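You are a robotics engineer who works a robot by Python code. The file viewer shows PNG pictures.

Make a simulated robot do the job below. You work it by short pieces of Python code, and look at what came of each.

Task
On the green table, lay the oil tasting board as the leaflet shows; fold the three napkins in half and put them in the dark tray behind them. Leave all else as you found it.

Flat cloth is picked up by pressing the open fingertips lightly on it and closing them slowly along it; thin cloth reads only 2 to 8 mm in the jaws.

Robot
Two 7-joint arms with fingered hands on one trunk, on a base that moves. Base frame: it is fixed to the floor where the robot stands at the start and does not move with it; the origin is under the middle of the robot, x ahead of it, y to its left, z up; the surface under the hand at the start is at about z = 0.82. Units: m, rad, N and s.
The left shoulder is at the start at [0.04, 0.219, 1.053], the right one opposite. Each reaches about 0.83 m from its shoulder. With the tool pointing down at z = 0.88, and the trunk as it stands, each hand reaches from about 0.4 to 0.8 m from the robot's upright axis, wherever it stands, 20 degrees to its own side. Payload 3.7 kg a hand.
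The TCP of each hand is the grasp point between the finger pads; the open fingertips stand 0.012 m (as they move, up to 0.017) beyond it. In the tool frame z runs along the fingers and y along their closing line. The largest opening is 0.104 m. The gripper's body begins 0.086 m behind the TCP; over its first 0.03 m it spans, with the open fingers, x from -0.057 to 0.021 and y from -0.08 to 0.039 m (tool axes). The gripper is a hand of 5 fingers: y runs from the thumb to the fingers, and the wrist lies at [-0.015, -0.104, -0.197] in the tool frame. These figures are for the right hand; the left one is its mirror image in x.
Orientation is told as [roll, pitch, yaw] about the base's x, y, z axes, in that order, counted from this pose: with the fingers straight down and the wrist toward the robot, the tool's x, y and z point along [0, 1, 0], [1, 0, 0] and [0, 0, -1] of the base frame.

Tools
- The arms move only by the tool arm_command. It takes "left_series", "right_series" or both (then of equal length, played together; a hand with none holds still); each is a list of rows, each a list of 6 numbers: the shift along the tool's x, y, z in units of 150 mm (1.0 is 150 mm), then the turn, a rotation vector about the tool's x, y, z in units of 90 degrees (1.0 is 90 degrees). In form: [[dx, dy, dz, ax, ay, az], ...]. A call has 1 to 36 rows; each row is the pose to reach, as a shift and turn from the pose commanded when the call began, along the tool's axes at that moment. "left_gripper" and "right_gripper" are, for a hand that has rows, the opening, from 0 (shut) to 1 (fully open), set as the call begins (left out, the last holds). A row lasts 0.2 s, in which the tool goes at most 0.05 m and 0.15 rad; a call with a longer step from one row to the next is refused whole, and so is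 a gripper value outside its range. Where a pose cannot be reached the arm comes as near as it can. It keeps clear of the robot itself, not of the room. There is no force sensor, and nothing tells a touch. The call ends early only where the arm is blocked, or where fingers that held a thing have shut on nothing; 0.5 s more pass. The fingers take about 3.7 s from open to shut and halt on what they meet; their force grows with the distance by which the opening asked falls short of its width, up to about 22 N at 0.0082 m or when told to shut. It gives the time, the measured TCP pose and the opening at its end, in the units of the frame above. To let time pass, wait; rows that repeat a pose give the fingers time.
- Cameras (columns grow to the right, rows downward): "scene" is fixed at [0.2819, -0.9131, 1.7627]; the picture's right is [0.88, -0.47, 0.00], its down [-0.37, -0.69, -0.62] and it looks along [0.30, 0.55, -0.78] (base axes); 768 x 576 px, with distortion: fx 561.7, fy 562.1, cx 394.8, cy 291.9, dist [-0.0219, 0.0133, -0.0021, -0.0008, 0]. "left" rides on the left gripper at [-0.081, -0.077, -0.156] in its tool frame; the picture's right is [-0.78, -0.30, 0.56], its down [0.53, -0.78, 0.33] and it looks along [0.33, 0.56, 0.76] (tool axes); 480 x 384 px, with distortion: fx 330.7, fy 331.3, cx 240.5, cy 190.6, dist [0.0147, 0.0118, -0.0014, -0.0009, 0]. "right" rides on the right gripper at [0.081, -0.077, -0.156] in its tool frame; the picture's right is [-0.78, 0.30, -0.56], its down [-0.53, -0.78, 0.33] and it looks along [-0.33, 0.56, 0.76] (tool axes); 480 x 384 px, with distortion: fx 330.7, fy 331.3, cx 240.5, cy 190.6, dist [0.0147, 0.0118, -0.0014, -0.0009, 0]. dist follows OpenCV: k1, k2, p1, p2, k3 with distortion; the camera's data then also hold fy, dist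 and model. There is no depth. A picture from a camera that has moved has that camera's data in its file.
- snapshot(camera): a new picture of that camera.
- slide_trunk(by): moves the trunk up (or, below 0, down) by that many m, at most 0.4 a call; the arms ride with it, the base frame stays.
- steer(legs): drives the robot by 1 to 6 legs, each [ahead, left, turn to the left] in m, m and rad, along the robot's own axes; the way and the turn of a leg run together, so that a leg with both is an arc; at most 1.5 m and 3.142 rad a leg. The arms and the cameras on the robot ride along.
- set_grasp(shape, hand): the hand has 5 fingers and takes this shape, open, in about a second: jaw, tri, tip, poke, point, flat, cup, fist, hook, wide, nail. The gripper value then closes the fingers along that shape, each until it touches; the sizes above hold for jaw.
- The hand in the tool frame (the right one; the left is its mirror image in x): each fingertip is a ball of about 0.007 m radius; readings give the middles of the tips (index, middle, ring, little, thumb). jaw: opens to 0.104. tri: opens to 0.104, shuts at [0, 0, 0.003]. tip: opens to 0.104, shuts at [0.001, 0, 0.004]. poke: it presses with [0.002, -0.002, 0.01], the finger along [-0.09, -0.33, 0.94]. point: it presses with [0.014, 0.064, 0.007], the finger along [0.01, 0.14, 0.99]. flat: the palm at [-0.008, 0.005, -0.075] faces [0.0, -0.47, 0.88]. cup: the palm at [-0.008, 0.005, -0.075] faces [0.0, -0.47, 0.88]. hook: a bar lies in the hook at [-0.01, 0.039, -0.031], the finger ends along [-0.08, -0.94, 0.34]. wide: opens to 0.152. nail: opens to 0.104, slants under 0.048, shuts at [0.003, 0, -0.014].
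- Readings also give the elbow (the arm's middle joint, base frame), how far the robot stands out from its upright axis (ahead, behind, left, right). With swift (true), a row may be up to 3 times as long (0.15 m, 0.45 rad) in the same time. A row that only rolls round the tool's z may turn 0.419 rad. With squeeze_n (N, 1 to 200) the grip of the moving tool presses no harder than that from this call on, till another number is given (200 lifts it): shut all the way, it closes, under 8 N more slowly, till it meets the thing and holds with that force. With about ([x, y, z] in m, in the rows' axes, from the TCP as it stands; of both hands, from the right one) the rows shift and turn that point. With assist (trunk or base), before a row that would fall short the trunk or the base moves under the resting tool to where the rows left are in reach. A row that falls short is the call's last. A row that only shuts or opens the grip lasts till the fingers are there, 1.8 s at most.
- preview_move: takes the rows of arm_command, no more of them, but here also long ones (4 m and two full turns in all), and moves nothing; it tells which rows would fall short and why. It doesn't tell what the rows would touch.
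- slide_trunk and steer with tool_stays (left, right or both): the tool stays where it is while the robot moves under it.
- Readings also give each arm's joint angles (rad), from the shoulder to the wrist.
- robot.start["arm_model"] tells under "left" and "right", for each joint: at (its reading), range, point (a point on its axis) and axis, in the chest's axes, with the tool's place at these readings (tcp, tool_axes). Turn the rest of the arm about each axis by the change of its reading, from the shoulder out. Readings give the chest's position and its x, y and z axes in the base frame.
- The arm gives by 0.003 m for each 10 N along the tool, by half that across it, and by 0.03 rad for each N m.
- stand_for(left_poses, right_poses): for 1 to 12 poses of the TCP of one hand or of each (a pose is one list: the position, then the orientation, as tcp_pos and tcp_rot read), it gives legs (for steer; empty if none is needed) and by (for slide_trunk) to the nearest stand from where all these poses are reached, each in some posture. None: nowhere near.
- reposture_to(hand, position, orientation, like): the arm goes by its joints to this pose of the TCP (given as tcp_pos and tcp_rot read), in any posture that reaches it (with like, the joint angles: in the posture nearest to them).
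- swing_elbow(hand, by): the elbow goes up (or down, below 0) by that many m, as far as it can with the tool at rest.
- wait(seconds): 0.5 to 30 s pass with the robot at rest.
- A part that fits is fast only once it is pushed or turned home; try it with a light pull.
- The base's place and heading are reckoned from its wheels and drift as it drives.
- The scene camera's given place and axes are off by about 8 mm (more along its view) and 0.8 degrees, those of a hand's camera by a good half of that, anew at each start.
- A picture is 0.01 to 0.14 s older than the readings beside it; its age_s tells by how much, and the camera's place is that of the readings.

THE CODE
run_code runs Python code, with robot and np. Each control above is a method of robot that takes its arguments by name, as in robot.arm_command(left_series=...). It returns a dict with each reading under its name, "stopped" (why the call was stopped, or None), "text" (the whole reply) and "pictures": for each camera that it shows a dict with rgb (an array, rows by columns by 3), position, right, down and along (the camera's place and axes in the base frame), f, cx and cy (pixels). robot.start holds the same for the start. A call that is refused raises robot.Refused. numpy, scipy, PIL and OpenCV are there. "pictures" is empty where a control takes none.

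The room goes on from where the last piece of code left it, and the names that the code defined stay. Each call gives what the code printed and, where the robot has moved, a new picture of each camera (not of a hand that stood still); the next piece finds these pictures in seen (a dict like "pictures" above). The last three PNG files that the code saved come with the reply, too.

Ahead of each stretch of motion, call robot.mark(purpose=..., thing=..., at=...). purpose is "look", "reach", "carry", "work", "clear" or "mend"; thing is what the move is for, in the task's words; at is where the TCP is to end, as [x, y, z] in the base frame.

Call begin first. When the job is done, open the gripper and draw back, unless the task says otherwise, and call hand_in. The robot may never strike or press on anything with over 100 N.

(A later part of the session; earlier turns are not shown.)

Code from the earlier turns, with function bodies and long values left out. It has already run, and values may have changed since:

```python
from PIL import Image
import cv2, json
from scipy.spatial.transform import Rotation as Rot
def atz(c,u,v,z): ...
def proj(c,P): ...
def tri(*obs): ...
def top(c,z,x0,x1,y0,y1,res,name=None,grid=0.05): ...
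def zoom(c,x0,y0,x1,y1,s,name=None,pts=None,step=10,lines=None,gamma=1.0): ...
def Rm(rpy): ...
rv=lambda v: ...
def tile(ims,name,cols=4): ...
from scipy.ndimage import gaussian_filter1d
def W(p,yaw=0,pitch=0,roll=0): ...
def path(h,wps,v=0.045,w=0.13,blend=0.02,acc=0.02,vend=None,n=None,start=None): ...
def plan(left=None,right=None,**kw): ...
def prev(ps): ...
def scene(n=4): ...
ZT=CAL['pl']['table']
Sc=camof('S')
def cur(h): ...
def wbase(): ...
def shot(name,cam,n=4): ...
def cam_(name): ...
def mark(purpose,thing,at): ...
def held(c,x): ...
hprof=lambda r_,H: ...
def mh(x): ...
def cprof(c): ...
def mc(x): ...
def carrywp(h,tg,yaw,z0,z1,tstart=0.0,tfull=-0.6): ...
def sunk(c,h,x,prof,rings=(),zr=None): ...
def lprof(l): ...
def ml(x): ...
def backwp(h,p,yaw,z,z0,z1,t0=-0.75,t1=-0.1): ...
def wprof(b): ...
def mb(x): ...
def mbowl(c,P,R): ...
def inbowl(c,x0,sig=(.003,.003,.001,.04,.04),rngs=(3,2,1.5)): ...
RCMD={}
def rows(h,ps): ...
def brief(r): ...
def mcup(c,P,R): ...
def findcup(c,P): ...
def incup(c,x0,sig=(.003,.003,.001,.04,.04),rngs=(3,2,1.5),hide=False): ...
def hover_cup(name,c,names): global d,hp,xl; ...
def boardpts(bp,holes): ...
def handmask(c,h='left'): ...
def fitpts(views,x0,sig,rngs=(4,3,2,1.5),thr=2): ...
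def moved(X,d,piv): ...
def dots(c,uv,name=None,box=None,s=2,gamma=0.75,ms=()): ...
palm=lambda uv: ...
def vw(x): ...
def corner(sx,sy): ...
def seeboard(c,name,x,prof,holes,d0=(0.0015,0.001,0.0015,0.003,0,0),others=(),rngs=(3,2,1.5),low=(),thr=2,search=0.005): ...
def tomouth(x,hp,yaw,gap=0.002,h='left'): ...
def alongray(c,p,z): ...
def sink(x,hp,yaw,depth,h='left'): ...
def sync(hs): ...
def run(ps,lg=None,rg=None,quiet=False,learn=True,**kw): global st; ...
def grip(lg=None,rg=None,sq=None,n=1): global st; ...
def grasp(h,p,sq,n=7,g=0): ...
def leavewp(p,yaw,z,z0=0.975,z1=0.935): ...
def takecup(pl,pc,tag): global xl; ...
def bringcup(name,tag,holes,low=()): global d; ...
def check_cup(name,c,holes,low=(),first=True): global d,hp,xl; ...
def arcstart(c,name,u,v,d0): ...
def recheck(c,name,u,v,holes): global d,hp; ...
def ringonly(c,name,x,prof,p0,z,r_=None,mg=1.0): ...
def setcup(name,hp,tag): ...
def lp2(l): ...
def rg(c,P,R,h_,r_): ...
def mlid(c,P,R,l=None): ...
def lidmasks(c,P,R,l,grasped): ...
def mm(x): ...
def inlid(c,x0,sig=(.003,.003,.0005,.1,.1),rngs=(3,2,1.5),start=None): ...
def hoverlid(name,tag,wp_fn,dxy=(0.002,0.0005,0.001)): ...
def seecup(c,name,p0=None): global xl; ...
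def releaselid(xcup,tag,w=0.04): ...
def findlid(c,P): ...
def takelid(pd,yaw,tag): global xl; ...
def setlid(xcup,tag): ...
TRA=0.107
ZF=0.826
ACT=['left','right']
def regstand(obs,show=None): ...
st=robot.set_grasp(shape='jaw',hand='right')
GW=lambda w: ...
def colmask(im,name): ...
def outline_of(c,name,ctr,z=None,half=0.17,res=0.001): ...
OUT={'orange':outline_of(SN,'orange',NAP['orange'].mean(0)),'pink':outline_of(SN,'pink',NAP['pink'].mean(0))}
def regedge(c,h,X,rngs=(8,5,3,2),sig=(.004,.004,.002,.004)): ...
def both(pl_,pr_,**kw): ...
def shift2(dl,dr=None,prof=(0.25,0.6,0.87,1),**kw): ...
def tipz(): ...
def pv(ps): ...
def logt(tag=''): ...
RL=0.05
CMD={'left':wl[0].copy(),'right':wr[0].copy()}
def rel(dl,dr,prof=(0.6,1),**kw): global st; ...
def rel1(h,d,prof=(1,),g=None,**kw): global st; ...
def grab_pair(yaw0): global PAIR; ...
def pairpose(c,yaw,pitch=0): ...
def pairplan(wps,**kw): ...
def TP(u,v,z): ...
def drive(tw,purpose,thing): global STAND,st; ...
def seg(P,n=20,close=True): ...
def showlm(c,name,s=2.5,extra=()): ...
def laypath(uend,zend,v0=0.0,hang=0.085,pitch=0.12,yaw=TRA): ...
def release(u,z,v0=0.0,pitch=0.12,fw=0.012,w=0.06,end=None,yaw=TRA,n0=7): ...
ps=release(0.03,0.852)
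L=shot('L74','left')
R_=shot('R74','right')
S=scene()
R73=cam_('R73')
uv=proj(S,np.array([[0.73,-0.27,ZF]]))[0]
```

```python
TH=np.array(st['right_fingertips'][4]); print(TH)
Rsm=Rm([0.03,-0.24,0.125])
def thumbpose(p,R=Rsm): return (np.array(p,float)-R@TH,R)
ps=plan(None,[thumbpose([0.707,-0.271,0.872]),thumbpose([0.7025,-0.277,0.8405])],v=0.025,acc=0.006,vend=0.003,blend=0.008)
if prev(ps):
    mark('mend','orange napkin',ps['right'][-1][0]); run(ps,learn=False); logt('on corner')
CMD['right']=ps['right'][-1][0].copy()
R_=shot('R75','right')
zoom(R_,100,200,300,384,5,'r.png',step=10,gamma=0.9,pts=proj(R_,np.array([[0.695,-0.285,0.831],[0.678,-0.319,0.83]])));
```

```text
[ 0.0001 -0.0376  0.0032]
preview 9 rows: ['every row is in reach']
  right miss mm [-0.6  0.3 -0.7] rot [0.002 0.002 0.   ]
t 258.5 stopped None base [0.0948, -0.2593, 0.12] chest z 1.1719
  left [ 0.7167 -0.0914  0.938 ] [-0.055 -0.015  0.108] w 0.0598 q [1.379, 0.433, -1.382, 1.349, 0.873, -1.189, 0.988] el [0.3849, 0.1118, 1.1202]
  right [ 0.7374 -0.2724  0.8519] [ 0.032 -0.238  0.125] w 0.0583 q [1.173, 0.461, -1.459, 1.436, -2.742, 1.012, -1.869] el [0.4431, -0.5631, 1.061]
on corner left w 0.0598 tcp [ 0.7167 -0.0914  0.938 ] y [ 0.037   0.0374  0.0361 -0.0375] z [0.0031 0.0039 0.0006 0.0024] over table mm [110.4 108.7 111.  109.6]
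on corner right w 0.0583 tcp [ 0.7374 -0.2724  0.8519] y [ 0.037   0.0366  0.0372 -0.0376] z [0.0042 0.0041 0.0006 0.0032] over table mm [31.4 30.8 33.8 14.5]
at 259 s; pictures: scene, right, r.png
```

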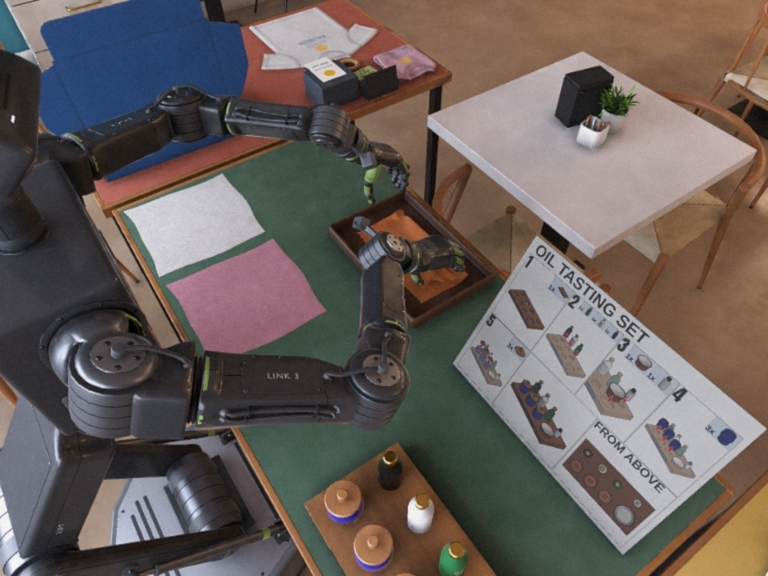

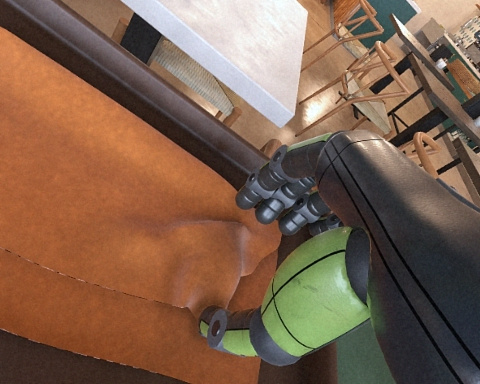

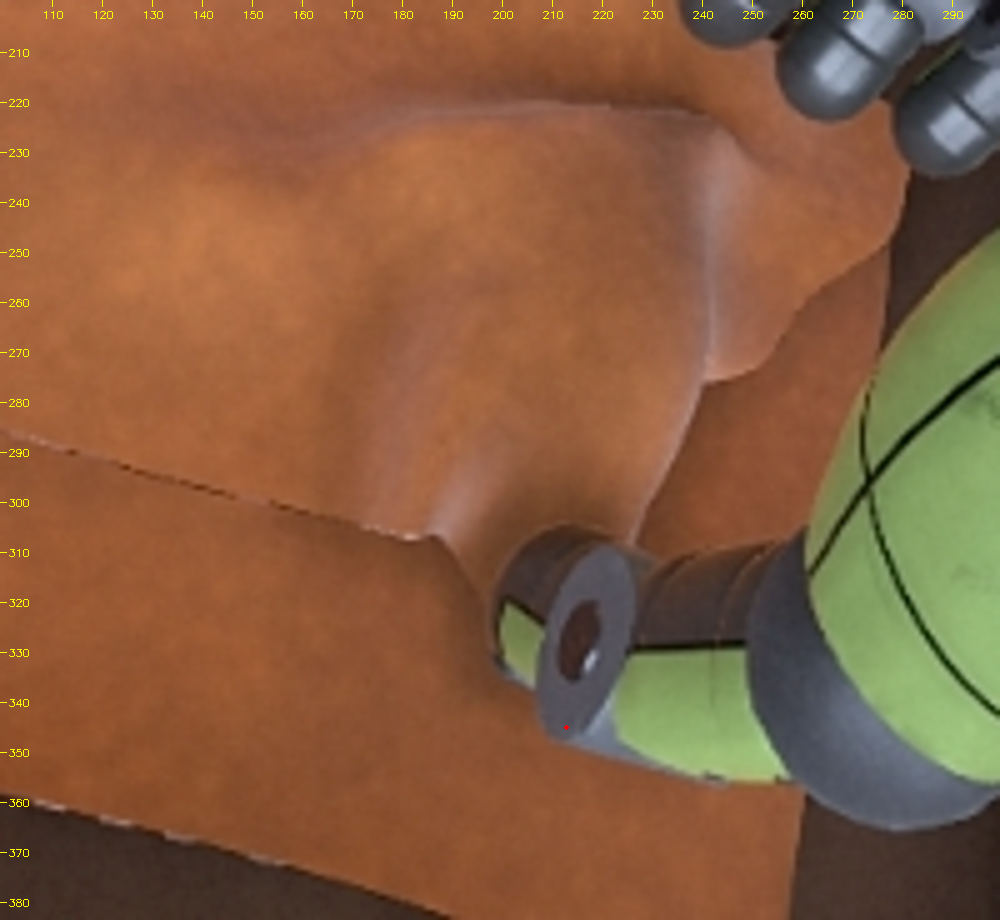

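```python
CMD['right']=cur('right')[0].copy(); CMD['left']=cur('left')[0].copy()
rel1('right',[0,0,-0.002],prof=(1,)); logt('press')
if (cur('right')[0]-CMD['right'])[2]<0.0004: rel1('right',[0,0,-0.0015],prof=(1,)); logt('press')
```

```text
t 259.0 stopped None {'left': [0.0, -0.0, 0.0], 'right': [-0.4, 0.1, 0.9]}
press left w 0.0598 tcp [ 0.7167 -0.0914  0.938 ] y [ 0.037   0.0374  0.0361 -0.0375] z [0.0031 0.0039 0.0006 0.0024] over table mm [110.4 108.7 111.  109.6]
press right w 0.0583 tcp [ 0.737  -0.2723  0.8508] y [ 0.037   0.0366  0.0372 -0.0376] z [0.0042 0.0041 0.0006 0.0032] over table mm [30.2 29.7 32.7 13.4]
at 259 s; pictures: scene
```

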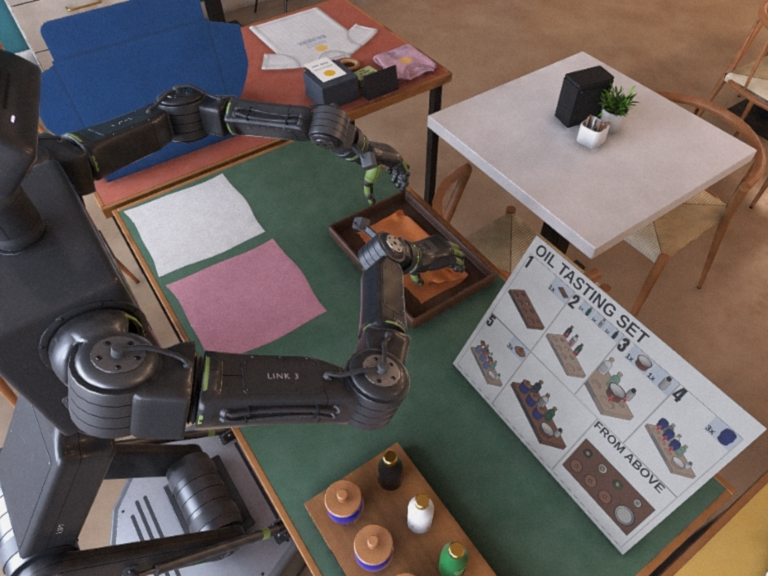

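```python
rel1('right',[-0.008,-0.016,0],prof=(0.15,0.45,0.8,1)); logt('drag')
R_=shot('R76','right'); S=scene()
zoom(R_,60,180,300,384,4,'r.png',step=10,gamma=0.9,pts=proj(R_,np.array([[0.695,-0.285,0.831],[0.678,-0.319,0.83],[0.8,-0.3054,0.837]])))
tile([(255*(top(c,ZF+0.006,0.62,0.86,-0.38,-0.1,0.0005,None,0.05)/255.)**0.8).astype(np.uint8) for c in (cam_('R75'),R_,S)],'t.png',3)
```

```text
t 260.3 stopped None {'left': [-0.0, -0.0, -0.0], 'right': [-0.0, 0.3, 0.5]}
drag left w 0.0598 tcp [ 0.7167 -0.0914  0.938 ] y [ 0.037   0.0374  0.0361 -0.0375] z [0.0031 0.0039 0.0006 0.0024] over table mm [110.4 108.7 111.  109.6]
drag right w 0.0594 tcp [ 0.7294 -0.2881  0.8504] y [ 0.037   0.0366  0.0372 -0.0376] z [0.0042 0.0041 0.0006 0.0032] over table mm [29.8 29.3 32.3 13.2]
at 260 s; pictures: scene, right, r.png, t.png
```

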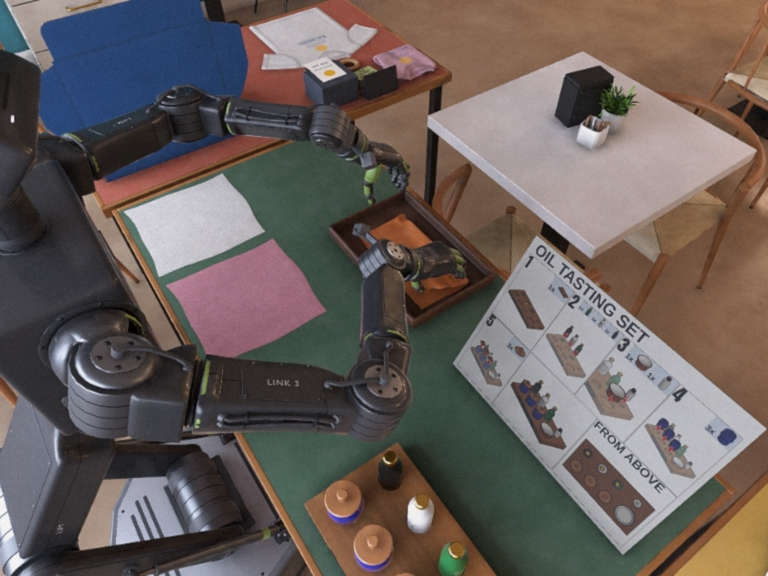

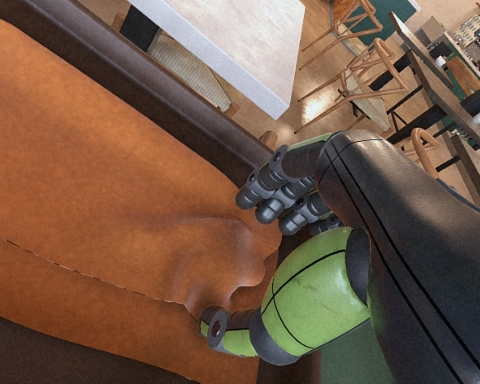

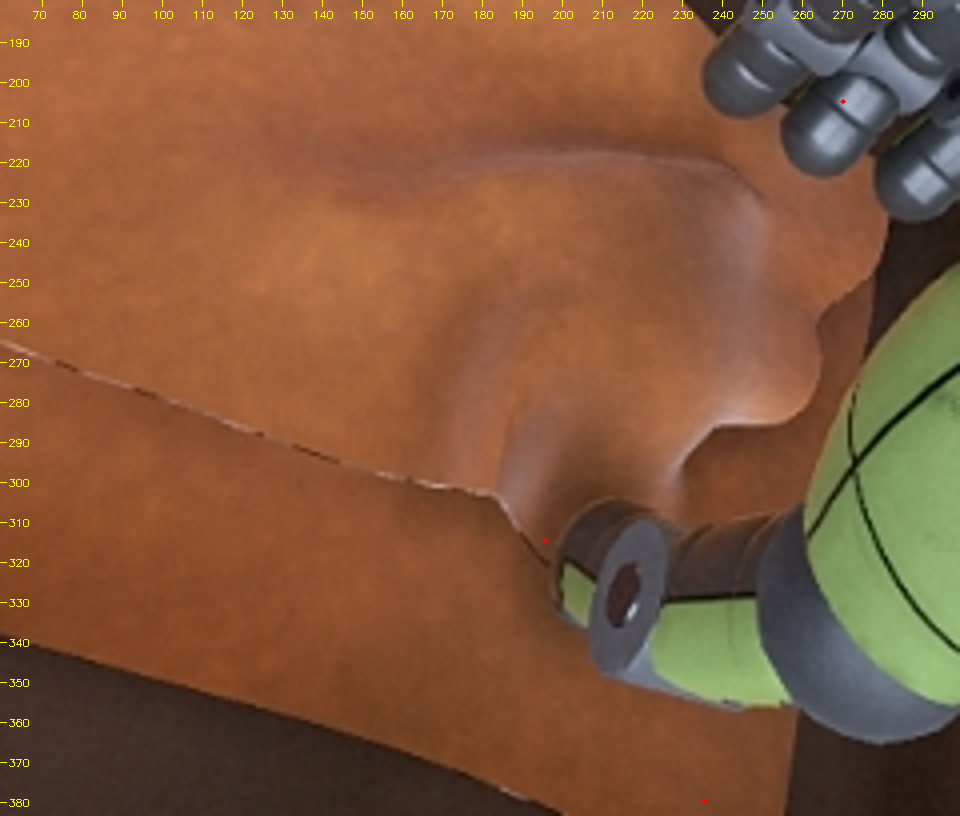

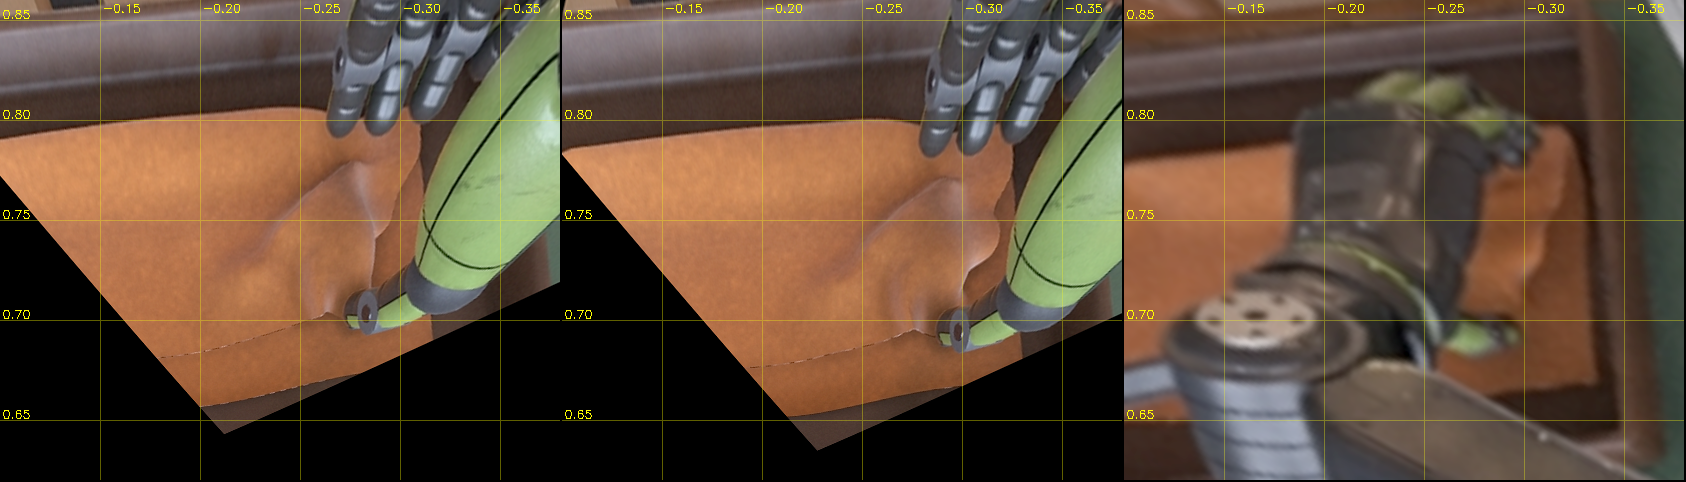

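```python
wl=W([0.708,-0.100,0.8435],0.06,-0.012,-RL)
cl=wl[0]+wl[1]@np.array([-0.081,-0.077,-0.156]); print('cams',cl.round(3),R_['position'].round(3),np.linalg.norm(cl-R_['position']))
ps=plan([wl],None,v=0.028,acc=0.008,vend=0.003)
if prev(ps):
    mark('mend','orange napkin',wl[0]); run(ps,learn=False); logt('pin')
CMD['left']=wl[0].copy()
```

```text
cams [ 0.634 -0.178  1.002] [ 0.609 -0.225  0.986] 0.05541045553045487
preview 9 rows: ['every row is in reach']
  left miss mm [ 0.3  0.5 -0. ] rot [ 0.004 -0.     0.   ]
t 262.4 stopped None base [0.0948, -0.2593, 0.12] chest z 1.1711
  left [ 0.7083 -0.0995  0.8435] [-0.046 -0.012  0.06 ] w 0.0594 q [1.234, 0.408, -1.449, 1.293, 0.757, -1.025, 1.011] el [0.3781, 0.1031, 1.0749]
  right [ 0.7294 -0.288   0.8505] [ 0.032 -0.236  0.124] w 0.0598 q [1.164, 0.515, -1.461, 1.497, -2.745, 1.018, -1.862] el [0.438, -0.5789, 1.061]
pin left w 0.0594 tcp [ 0.7083 -0.0995  0.8435] y [ 0.037   0.0374  0.0361 -0.0375] z [0.0031 0.0039 0.0006 0.0024] over table mm [15.7 14.2 16.6 15.2]
pin right w 0.0598 tcp [ 0.7294 -0.288   0.8505] y [ 0.037   0.0366  0.0372 -0.0376] z [0.0042 0.0041 0.0006 0.0032] over table mm [29.9 29.4 32.4 13.3]
at 263 s; pictures: scene, left
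```

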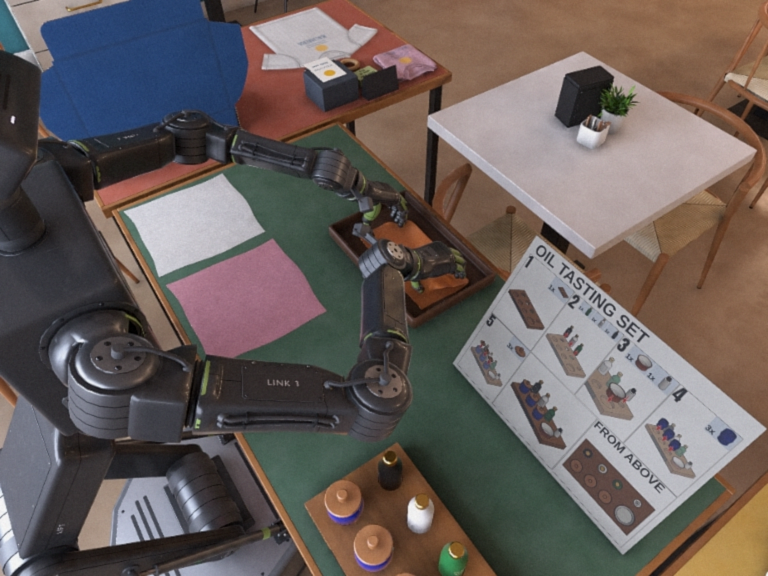

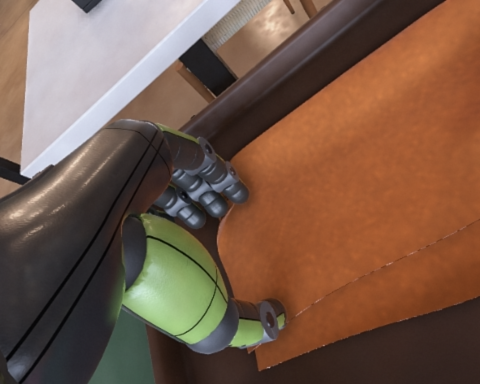

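```python
rel1('left',[0,0,-0.0035],prof=(0.7,1)); logt('pin')
def relrows(h,poses,p0,R0_):
    return [list(map(float,np.r_[R0_.T@(p-p0)/0.15,Rot.from_matrix(R0_.T@R).as_rotvec()/(np.pi/2)])) for p,R in poses]
if (cur('left')[0]-CMD['left'])[2]>0.0009:
    R0c_=RCMD['right']; t0=CMD['right']+R0c_@TH; ax=R0c_[:,0]
    poses=[]
    for s in (0.08,0.28,0.55,0.8,0.95,1):
        Rk=rv(ax*(-0.09*s))@R0c_; poses.append((t0+np.array([-0.003,-0.026,0])*s-Rk@TH,Rk))
    st=robot.arm_command(right_series=relrows('right',poses,CMD['right'],R0c_)); sync(ACT); CMD['right'],RCMD['right']=poses[-1]; print(st['stopped'],cur('right')[0]-CMD['right']); logt('drag')
R_=shot('R77','right'); L=shot('L77','left'); S=scene()
zoom(R_,60,180,300,384,4,'r.png',step=10,gamma=0.9)
tile([(255*(top(c,ZF+0.006,0.58,0.88,-0.38,0.0,0.0006,None,0.05)/255.)**0.8).astype(np.uint8) for c in (L,R_,S)],'t.png',3)
```

```text
t 263.4 stopped None {'left': [0.5, 0.5, 2.7], 'right': [-0.4, -0.1, 1.4]}
pin left w 0.0594 tcp [ 0.7085 -0.0995  0.8427] y [ 0.037   0.038   0.0361 -0.0375] z [0.0031 0.0031 0.0006 0.0024] over table mm [15.  14.2 15.9 14.4]
pin right w 0.0619 tcp [ 0.729  -0.2885  0.8513] y [ 0.037   0.0366  0.0372 -0.0376] z [0.0042 0.0041 0.0006 0.0042] over table mm [30.7 30.2 33.2 13.1]
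None [-0.0002  0.0001  0.0018]
drag left w 0.0482 tcp [ 0.7087 -0.1008  0.8431] y [ 0.0301  0.0302  0.0246 -0.0339] z [ 0.0044  0.004  -0.0001  0.0043] over table mm [14.  13.6 16.8 13. ]
drag right w 0.0626 tcp [ 0.7249 -0.3146  0.8549] y [ 0.037   0.0366  0.0372 -0.038 ] z [0.0042 0.0041 0.0006 0.0038] over table mm [37.5 37.  40.  13.8]
at 265 s; pictures: scene, right, left, r.png, t.png
```

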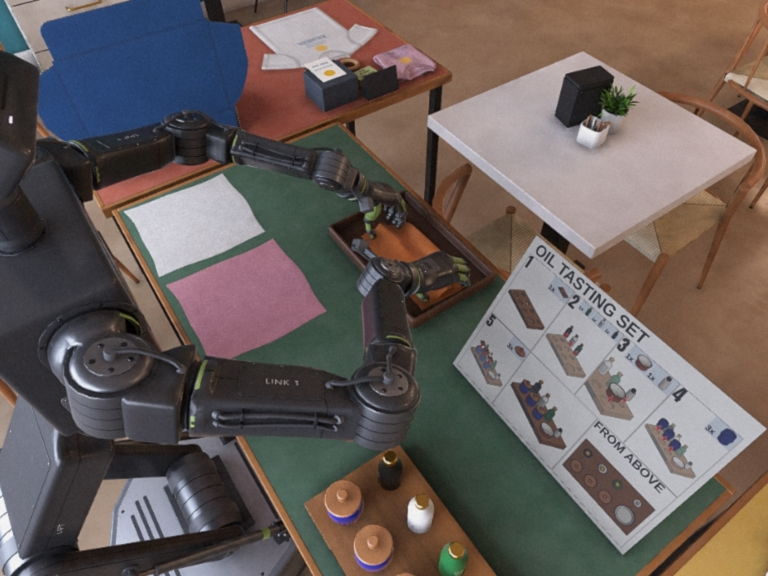

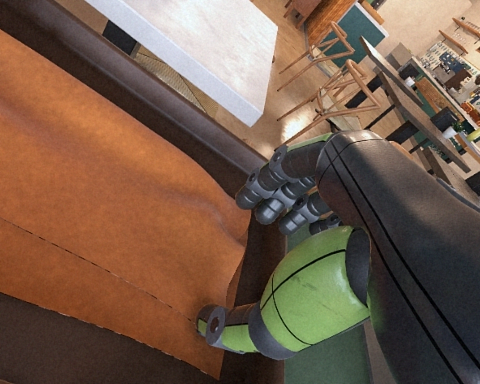

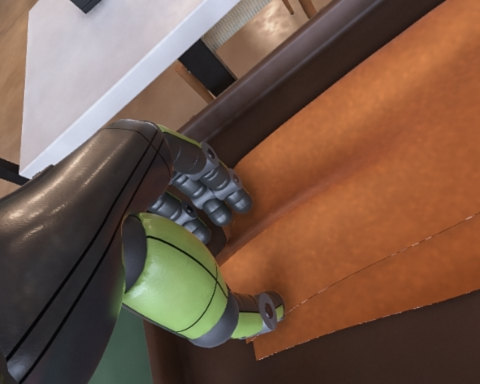

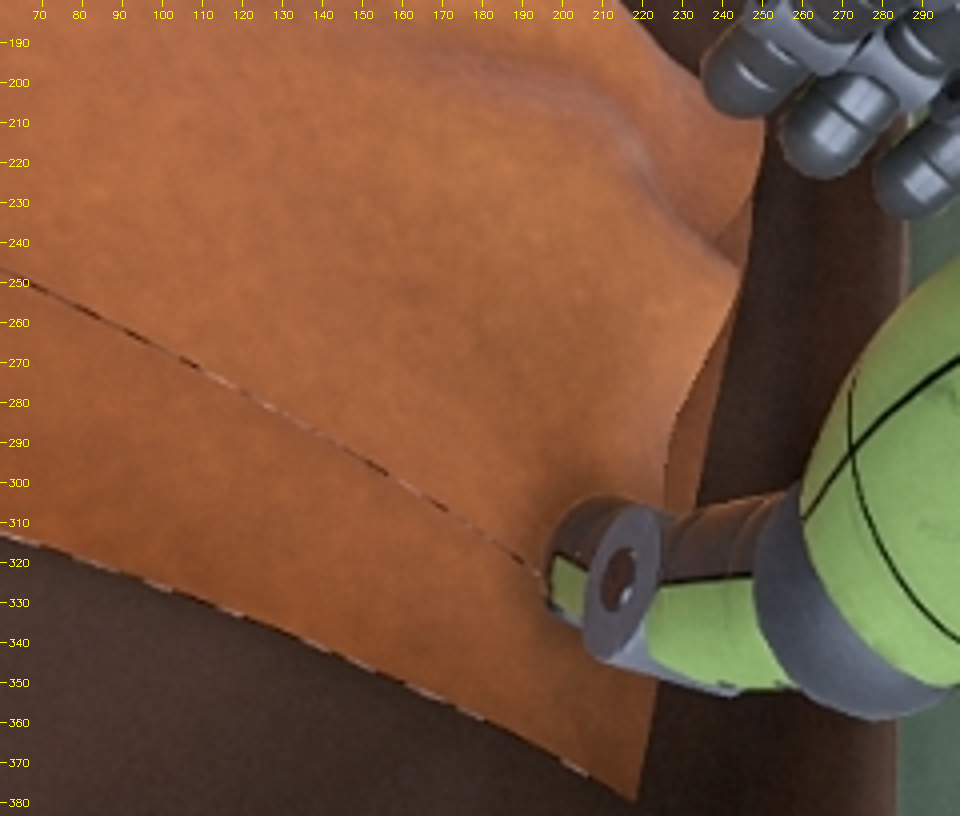

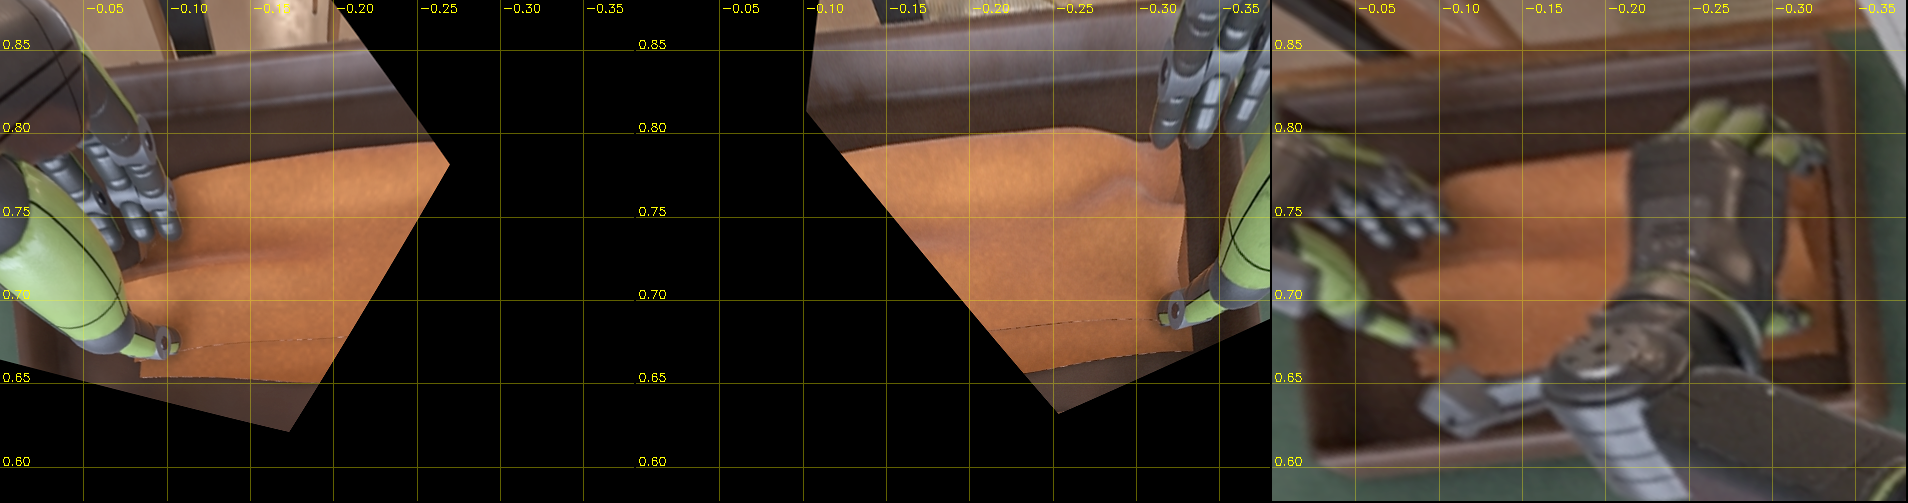

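```python
OPW=0.088; HS=0.0975
def baseposes(u,z,b=None,v=0.0,dyaw=0.0):
    b=wbase() if b is None else b; Rb=rv([0,0,b[2]]); c=np.array([b[0],b[1],0])+Rb@np.array([u,v,z]); Ry=rv([0,0,b[2]+dyaw])
    return {h:W(c+Ry@np.array([0,s*HS,0]),b[2]+dyaw,-0.012,-s*RL) for h,s in(('left',1),('right',-1))}
def cmdrun(ps,**kw):
    """rows counted from the tracked COMMANDED pose (for leaving a contact)"""
    global st
    a={h+'_series':relrows(h,p,CMD[h],RCMD[h]) for h,p in ps.items()}
    r=robot.preview_move(**a)
    if 'every row is in reach' not in r['text']: print(r['text']); return False
    st=robot.arm_command(**a,**kw); sync(ACT)
    for h,p in ps.items():
        CMD[h],RCMD[h]=p[-1][0].copy(),p[-1][1]; print(' ',h,'miss mm',((cur(h)[0]-CMD[h])*1000).round(1),Rot.from_matrix(cur(h)[1]@RCMD[h].T).as_rotvec().round(3))
    brief(st); return True
E=baseposes(0.44,0.885); M=baseposes(0.57,0.915)
sl=(CMD['left'],RCMD['left']); sr=(CMD['right'],RCMD['right'])
pl_=[sl,sl]+path('left',[(sl[0]+[0,0,0.045],sl[1]),M['left'],E['left']],v=0.04,acc=0.012,start=sl,n=11,blend=0.015)
pr_=path('right',[(sr[0]+[0,0,0.05],sr[1]),M['right'],E['right']],v=0.04,acc=0.012,start=sr,n=13,blend=0.015)
print(min(np.linalg.norm((a[0]+a[1]@[-0.081,-0.077,-0.156])-(b[0]+b[1]@[0.081,-0.077,-0.156])) for a,b in zip(pl_,pr_)))
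mark('clear','orange napkin',E['left'][0]); cmdrun({'left':pl_,'right':pr_},left_gripper=GW(OPW),right_gripper=GW(OPW))
L=shot('L78','left');R_=shot('R78','right');S=scene()
tile([(255*(top(c,ZF+0.006,0.58,0.88,-0.38,0.0,0.0006,None,0.05)/255.)**0.8).astype(np.uint8) for c in (L,R_,S)],'t.png',3)
```

```text
0.048795958628467084
  left miss mm [-0.1  0.5 -0.1] [-0.    -0.001  0.   ]
  right miss mm [ 0.2 -0.5  0.3] [-0.003 -0.003  0.002]
t 268.2 stopped None base [0.0948, -0.2593, 0.12] chest z 1.1713
  left [ 0.5158 -0.1076  0.8849] [-0.05  -0.013  0.122] w 0.0893 q [1.192, 0.716, -1.487, 2.178, 0.588, -1.477, 1.492] el [0.3208, 0.182, 1.08]
  right [ 0.5397 -0.3021  0.8853] [ 0.046 -0.015  0.124] w 0.0889 q [1.375, 0.703, -1.689, 2.173, -2.503, 1.391, -1.538] el [0.4299, -0.632, 1.12]
at 268 s; pictures: scene, right, left, t.png
```

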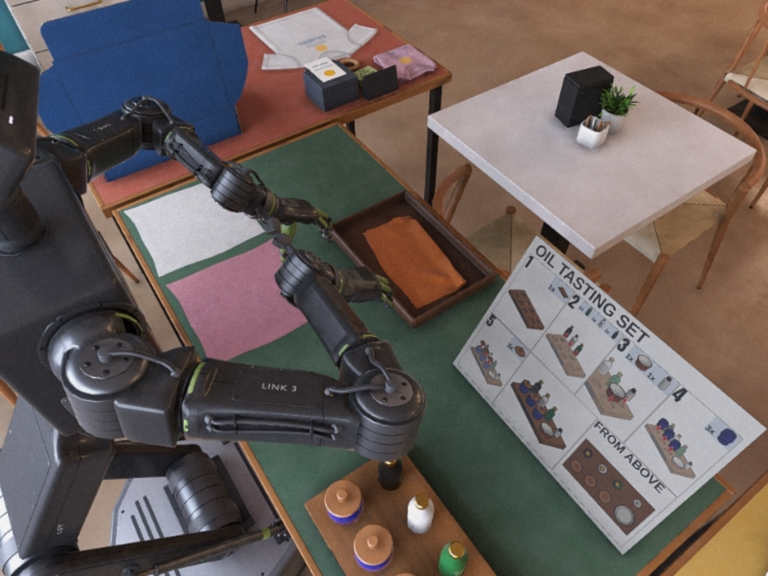

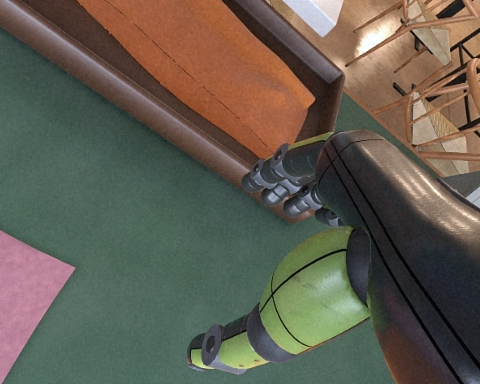

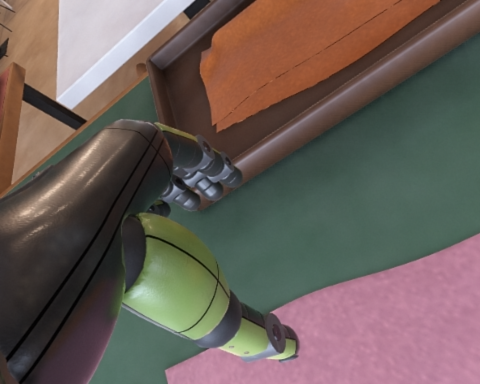

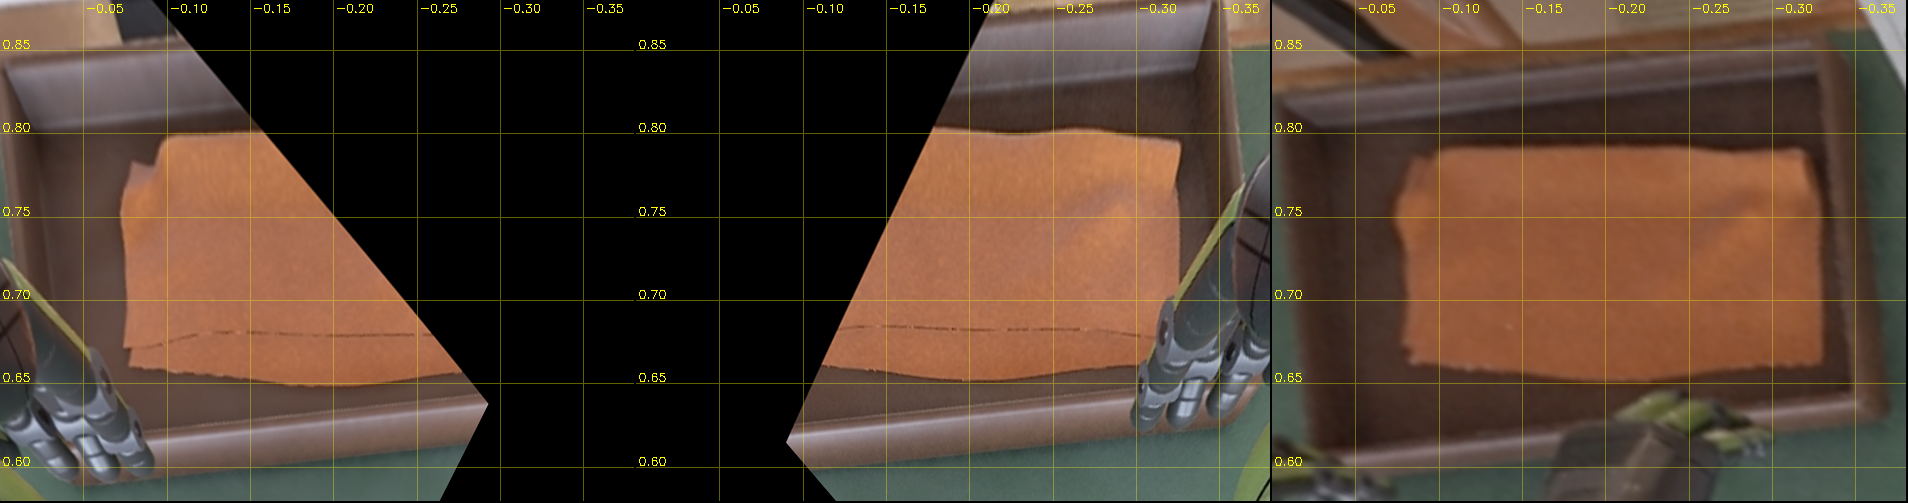

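```python
def pinchline(X,yaw):
    """X outline -> centre, yaw of the middle line at the two hands"""
    u=np.array([np.cos(yaw),np.sin(yaw),0]); v=np.array([-np.sin(yaw),np.cos(yaw),0]); c=(X.max(0)+X.min(0))/2; U=(X-c)@u; V=(X-c)@v
    m=abs(U)<0.05; vl,vr=V[m&(V>0)].mean(),V[m&(V<0)].mean(); v0=(vl+vr)/2; us=[]
    for s in (1,-1):
        k=abs(V-v0-s*HS)<0.012; us.append((U[k&(U>0)].mean(),U[k&(U<0)].mean()))
    print('width',vl-vr,'far/near',np.round(us,4)); ul,ur=np.mean(us[0]),np.mean(us[1])
    return c+u*(ul+ur)/2+v*v0,yaw-(ul-ur)/(2*HS)
pc,py=pinchline(OUT['pink'],0.08); print(pc,py)
pc=pc+0.005*np.array([np.cos(py),np.sin(py),0])
drive(np.r_[pc[:2]-0.44*np.array([np.cos(py),np.sin(py)]),py],'reach','pink napkin')
L=shot('L79','left');R_=shot('R79','right');S=scene()
showlm(L,'l.png',2,extra=[OUT['pink']]); showlm(R_,'r.png',2,extra=[OUT['pink']]);
```

```text
width 0.2530157018470813 far/near [[ 0.1102 -0.1224]
 [ 0.126  -0.1236]]
[ 0.3601 -0.1244  0.8194] 0.11718050757748105
leg [-0.152  0.102 -0.004]
t 270.3 stopped None base [-0.0685, -0.1721, 0.112] chest z 1.1714
  left [ 0.3562 -0.0246  0.8852] [-0.051 -0.013  0.115] w 0.0893 q [1.192, 0.714, -1.487, 2.178, 0.59, -1.478, 1.491] el [0.1629, 0.2669, 1.0801]
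  right [ 0.3794 -0.2187  0.8855] [ 0.046 -0.014  0.118] w 0.0889 q [1.375, 0.703, -1.689, 2.171, -2.501, 1.391, -1.539] el [0.2671, -0.5478, 1.1199]
world base [-0.0723 -0.1711  0.1136]
at 270 s; pictures: scene, right, left, l.png, r.png
```

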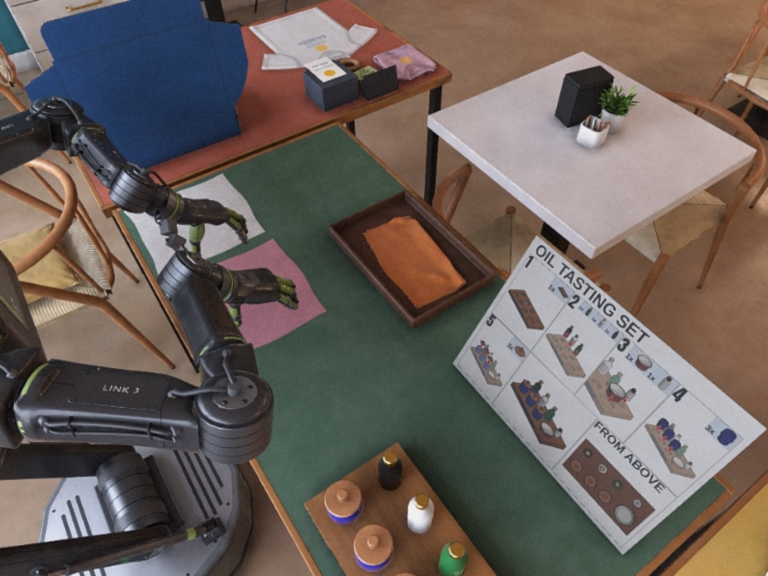

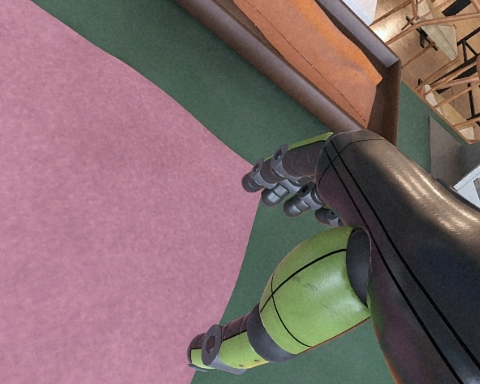

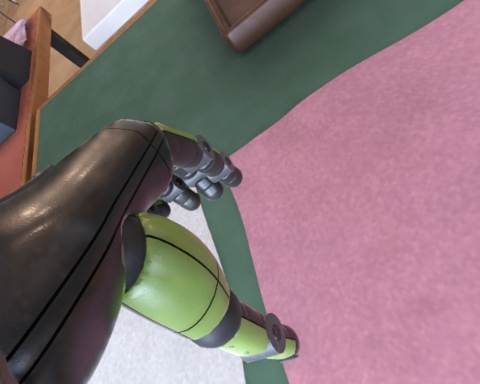

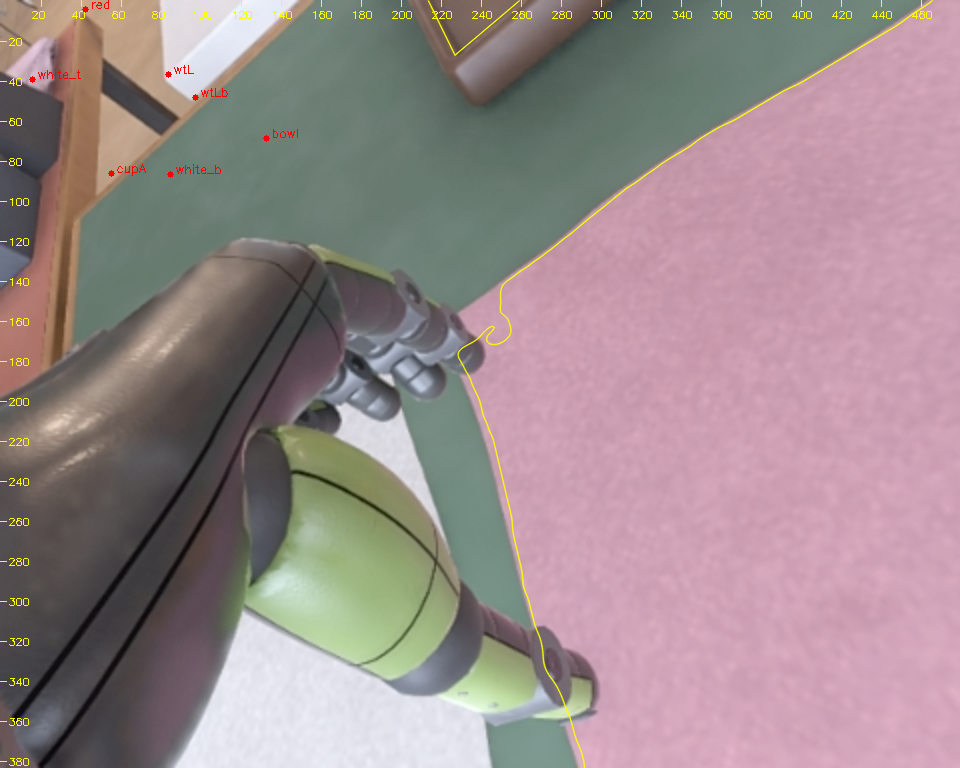

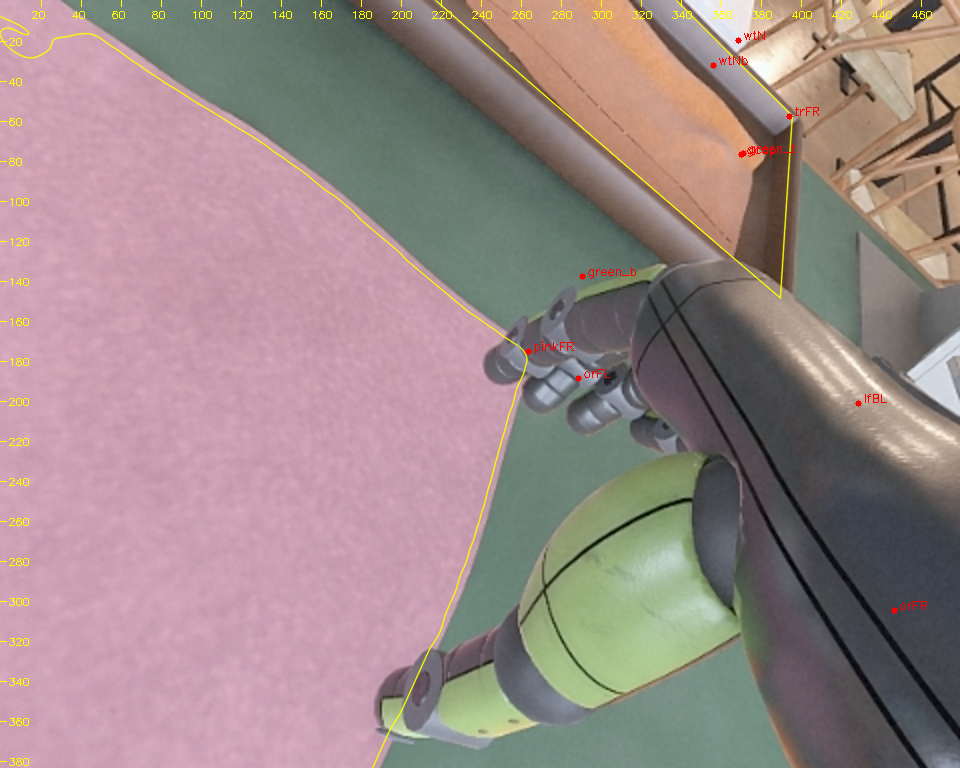

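```python
import glob
fs_=sorted(glob.glob('pics/*_scene.png')); print(len(fs_),fs_[-14:])
cands=[]
for f in fs_[-30:]:
    d=dict(Sc); d['rgb']=np.array(Image.open(f).convert('RGB')); im=top(d,ZT+0.001,0.19,0.53,-0.29,0.05,0.001,None,0); cands.append(colmask(im,'pink'))
m=(np.sum(cands,0)>=3).astype(np.uint8); m=cv2.morphologyEx(m,cv2.MORPH_OPEN,np.ones((3,3),np.uint8)); Image.fromarray(m*255).resize((680,680)).save('m.png')
k=max(cv2.findContours(m,cv2.RETR_EXTERNAL,cv2.CHAIN_APPROX_NONE)[0],key=cv2.contourArea)[:,0].astype(float); k=gaussian_filter1d(k,2,axis=0,mode='wrap')
OUT['pink']=np.stack([0.53-k[:,1]*0.001,0.05-k[:,0]*0.001,np.full(len(k),ZT+0.001)],1)
pc,py=pinchline(OUT['pink'],0.08); print(pc,py)
for c,h in((L,'left'),(R_,'right')):
    d,_=regedge(c,h,OUT['pink']); print(h,np.round(d,4))
```

```text
184 ['pics/875_scene.png', 'pics/876_scene.png', 'pics/877_scene.png', 'pics/878_scene.png', 'pics/891_scene.png', 'pics/892_scene.png', 'pics/893_scene.png', 'pics/894_scene.png', 'pics/895_scene.png', 'pics/907_scene.png', 'pics/908_scene.png', 'pics/909_scene.png', 'pics/910_scene.png', 'pics/911_scene.png']
width 0.2521604762025344 far/near [[ 0.1263 -0.1222]
 [ 0.1261 -0.1153]]
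[ 0.3663 -0.1245  0.8194] 0.09717989543762999
fit n 67 inl 1.00 med 0.13px x [0.0002 0.0026 0.0002 0.0008] sd [0.0013 0.0007 0.0014 0.0021]
left [0.0002 0.0026 0.0002 0.0008]
fit n 59 inl 1.00 med 0.13px x [ 0.0022 -0.002   0.0016 -0.0026] sd [0.0014 0.0006 0.0015 0.0023]
right [ 0.0022 -0.002   0.0016 -0.0026]
at 270 s; pictures: m.png
```

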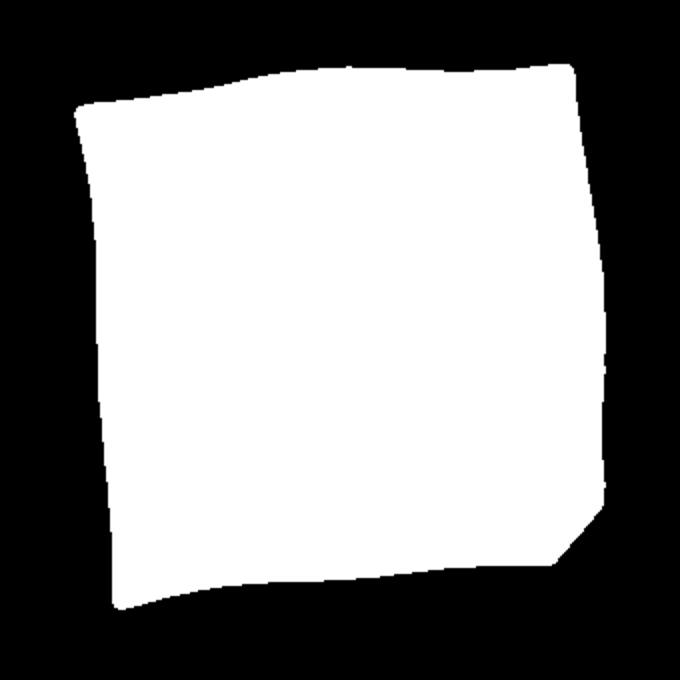

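```python
def pinchposes(c,yaw,dl,dr,zl=0.8323,zr=0.8318,off=0.005):
    u=np.array([np.cos(yaw),np.sin(yaw),0]); v=np.array([-np.sin(yaw),np.cos(yaw),0]); P={}
    for h,s,d,z in(('left',1,dl,zl),('right',-1,dr,zr)):
        p=np.r_[c[:2],0]+u*off+v*s*HS+[d[0],d[1],z]; P[h]=W(p,yaw,-0.012,-s*RL)
    return P
P=pinchposes(np.array([0.364,-0.1247]),0.08,(0.0005,0.002),(0.002,-0.0015))
ps=plan([P['left']],[P['right']],v=0.02,acc=0.008,vend=0.002)
if prev(ps):
    mark('reach','pink napkin',P['left'][0]); run(ps,learn=False); logt('down')
    for h in ACT: CMD[h]=P[h][0].copy()
L=shot('L80','left');R_=shot('R80','right');S=scene()
tile([top(c,ZT+0.001,0.20,0.52,-0.30,0.05,0.0006,None,0.05) for c in (L,R_,S)],'t.png',3)
```

```text
preview 8 rows: ['every row is in reach']
  left miss mm [ 0.1 -0.2  1.1] rot [-0.     0.001  0.004]
  right miss mm [0.  0.1 1.4] rot [-0.    -0.003  0.004]
t 272.2 stopped None base [-0.0685, -0.1721, 0.112] chest z 1.1714
  left [ 0.3618 -0.0253  0.8334] [-0.05  -0.011  0.084] w 0.0893 q [1.093, 0.705, -1.536, 2.086, 0.471, -1.358, 1.47] el [0.1549, 0.2628, 1.056]
  right [ 0.3788 -0.2229  0.8332] [ 0.05  -0.015  0.084] w 0.0889 q [1.267, 0.688, -1.749, 2.107, -2.648, 1.342, -1.473] el [0.2619, -0.545, 1.0919]
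down left w 0.0893 tcp [ 0.3618 -0.0253  0.8334] y [ 0.0511  0.0505  0.0517 -0.0522] z [0.0043 0.0042 0.0002 0.0033] over table mm [4.5 3.8 7.  4.2]
down right w 0.0889 tcp [ 0.3788 -0.2229  0.8332] y [ 0.0506  0.051   0.0514 -0.0525] z [0.0048 0.0041 0.0012 0.0035] over table mm [4.1 4.  6.1 3.6]
at 272 s; pictures: scene, right, left, t.png
```

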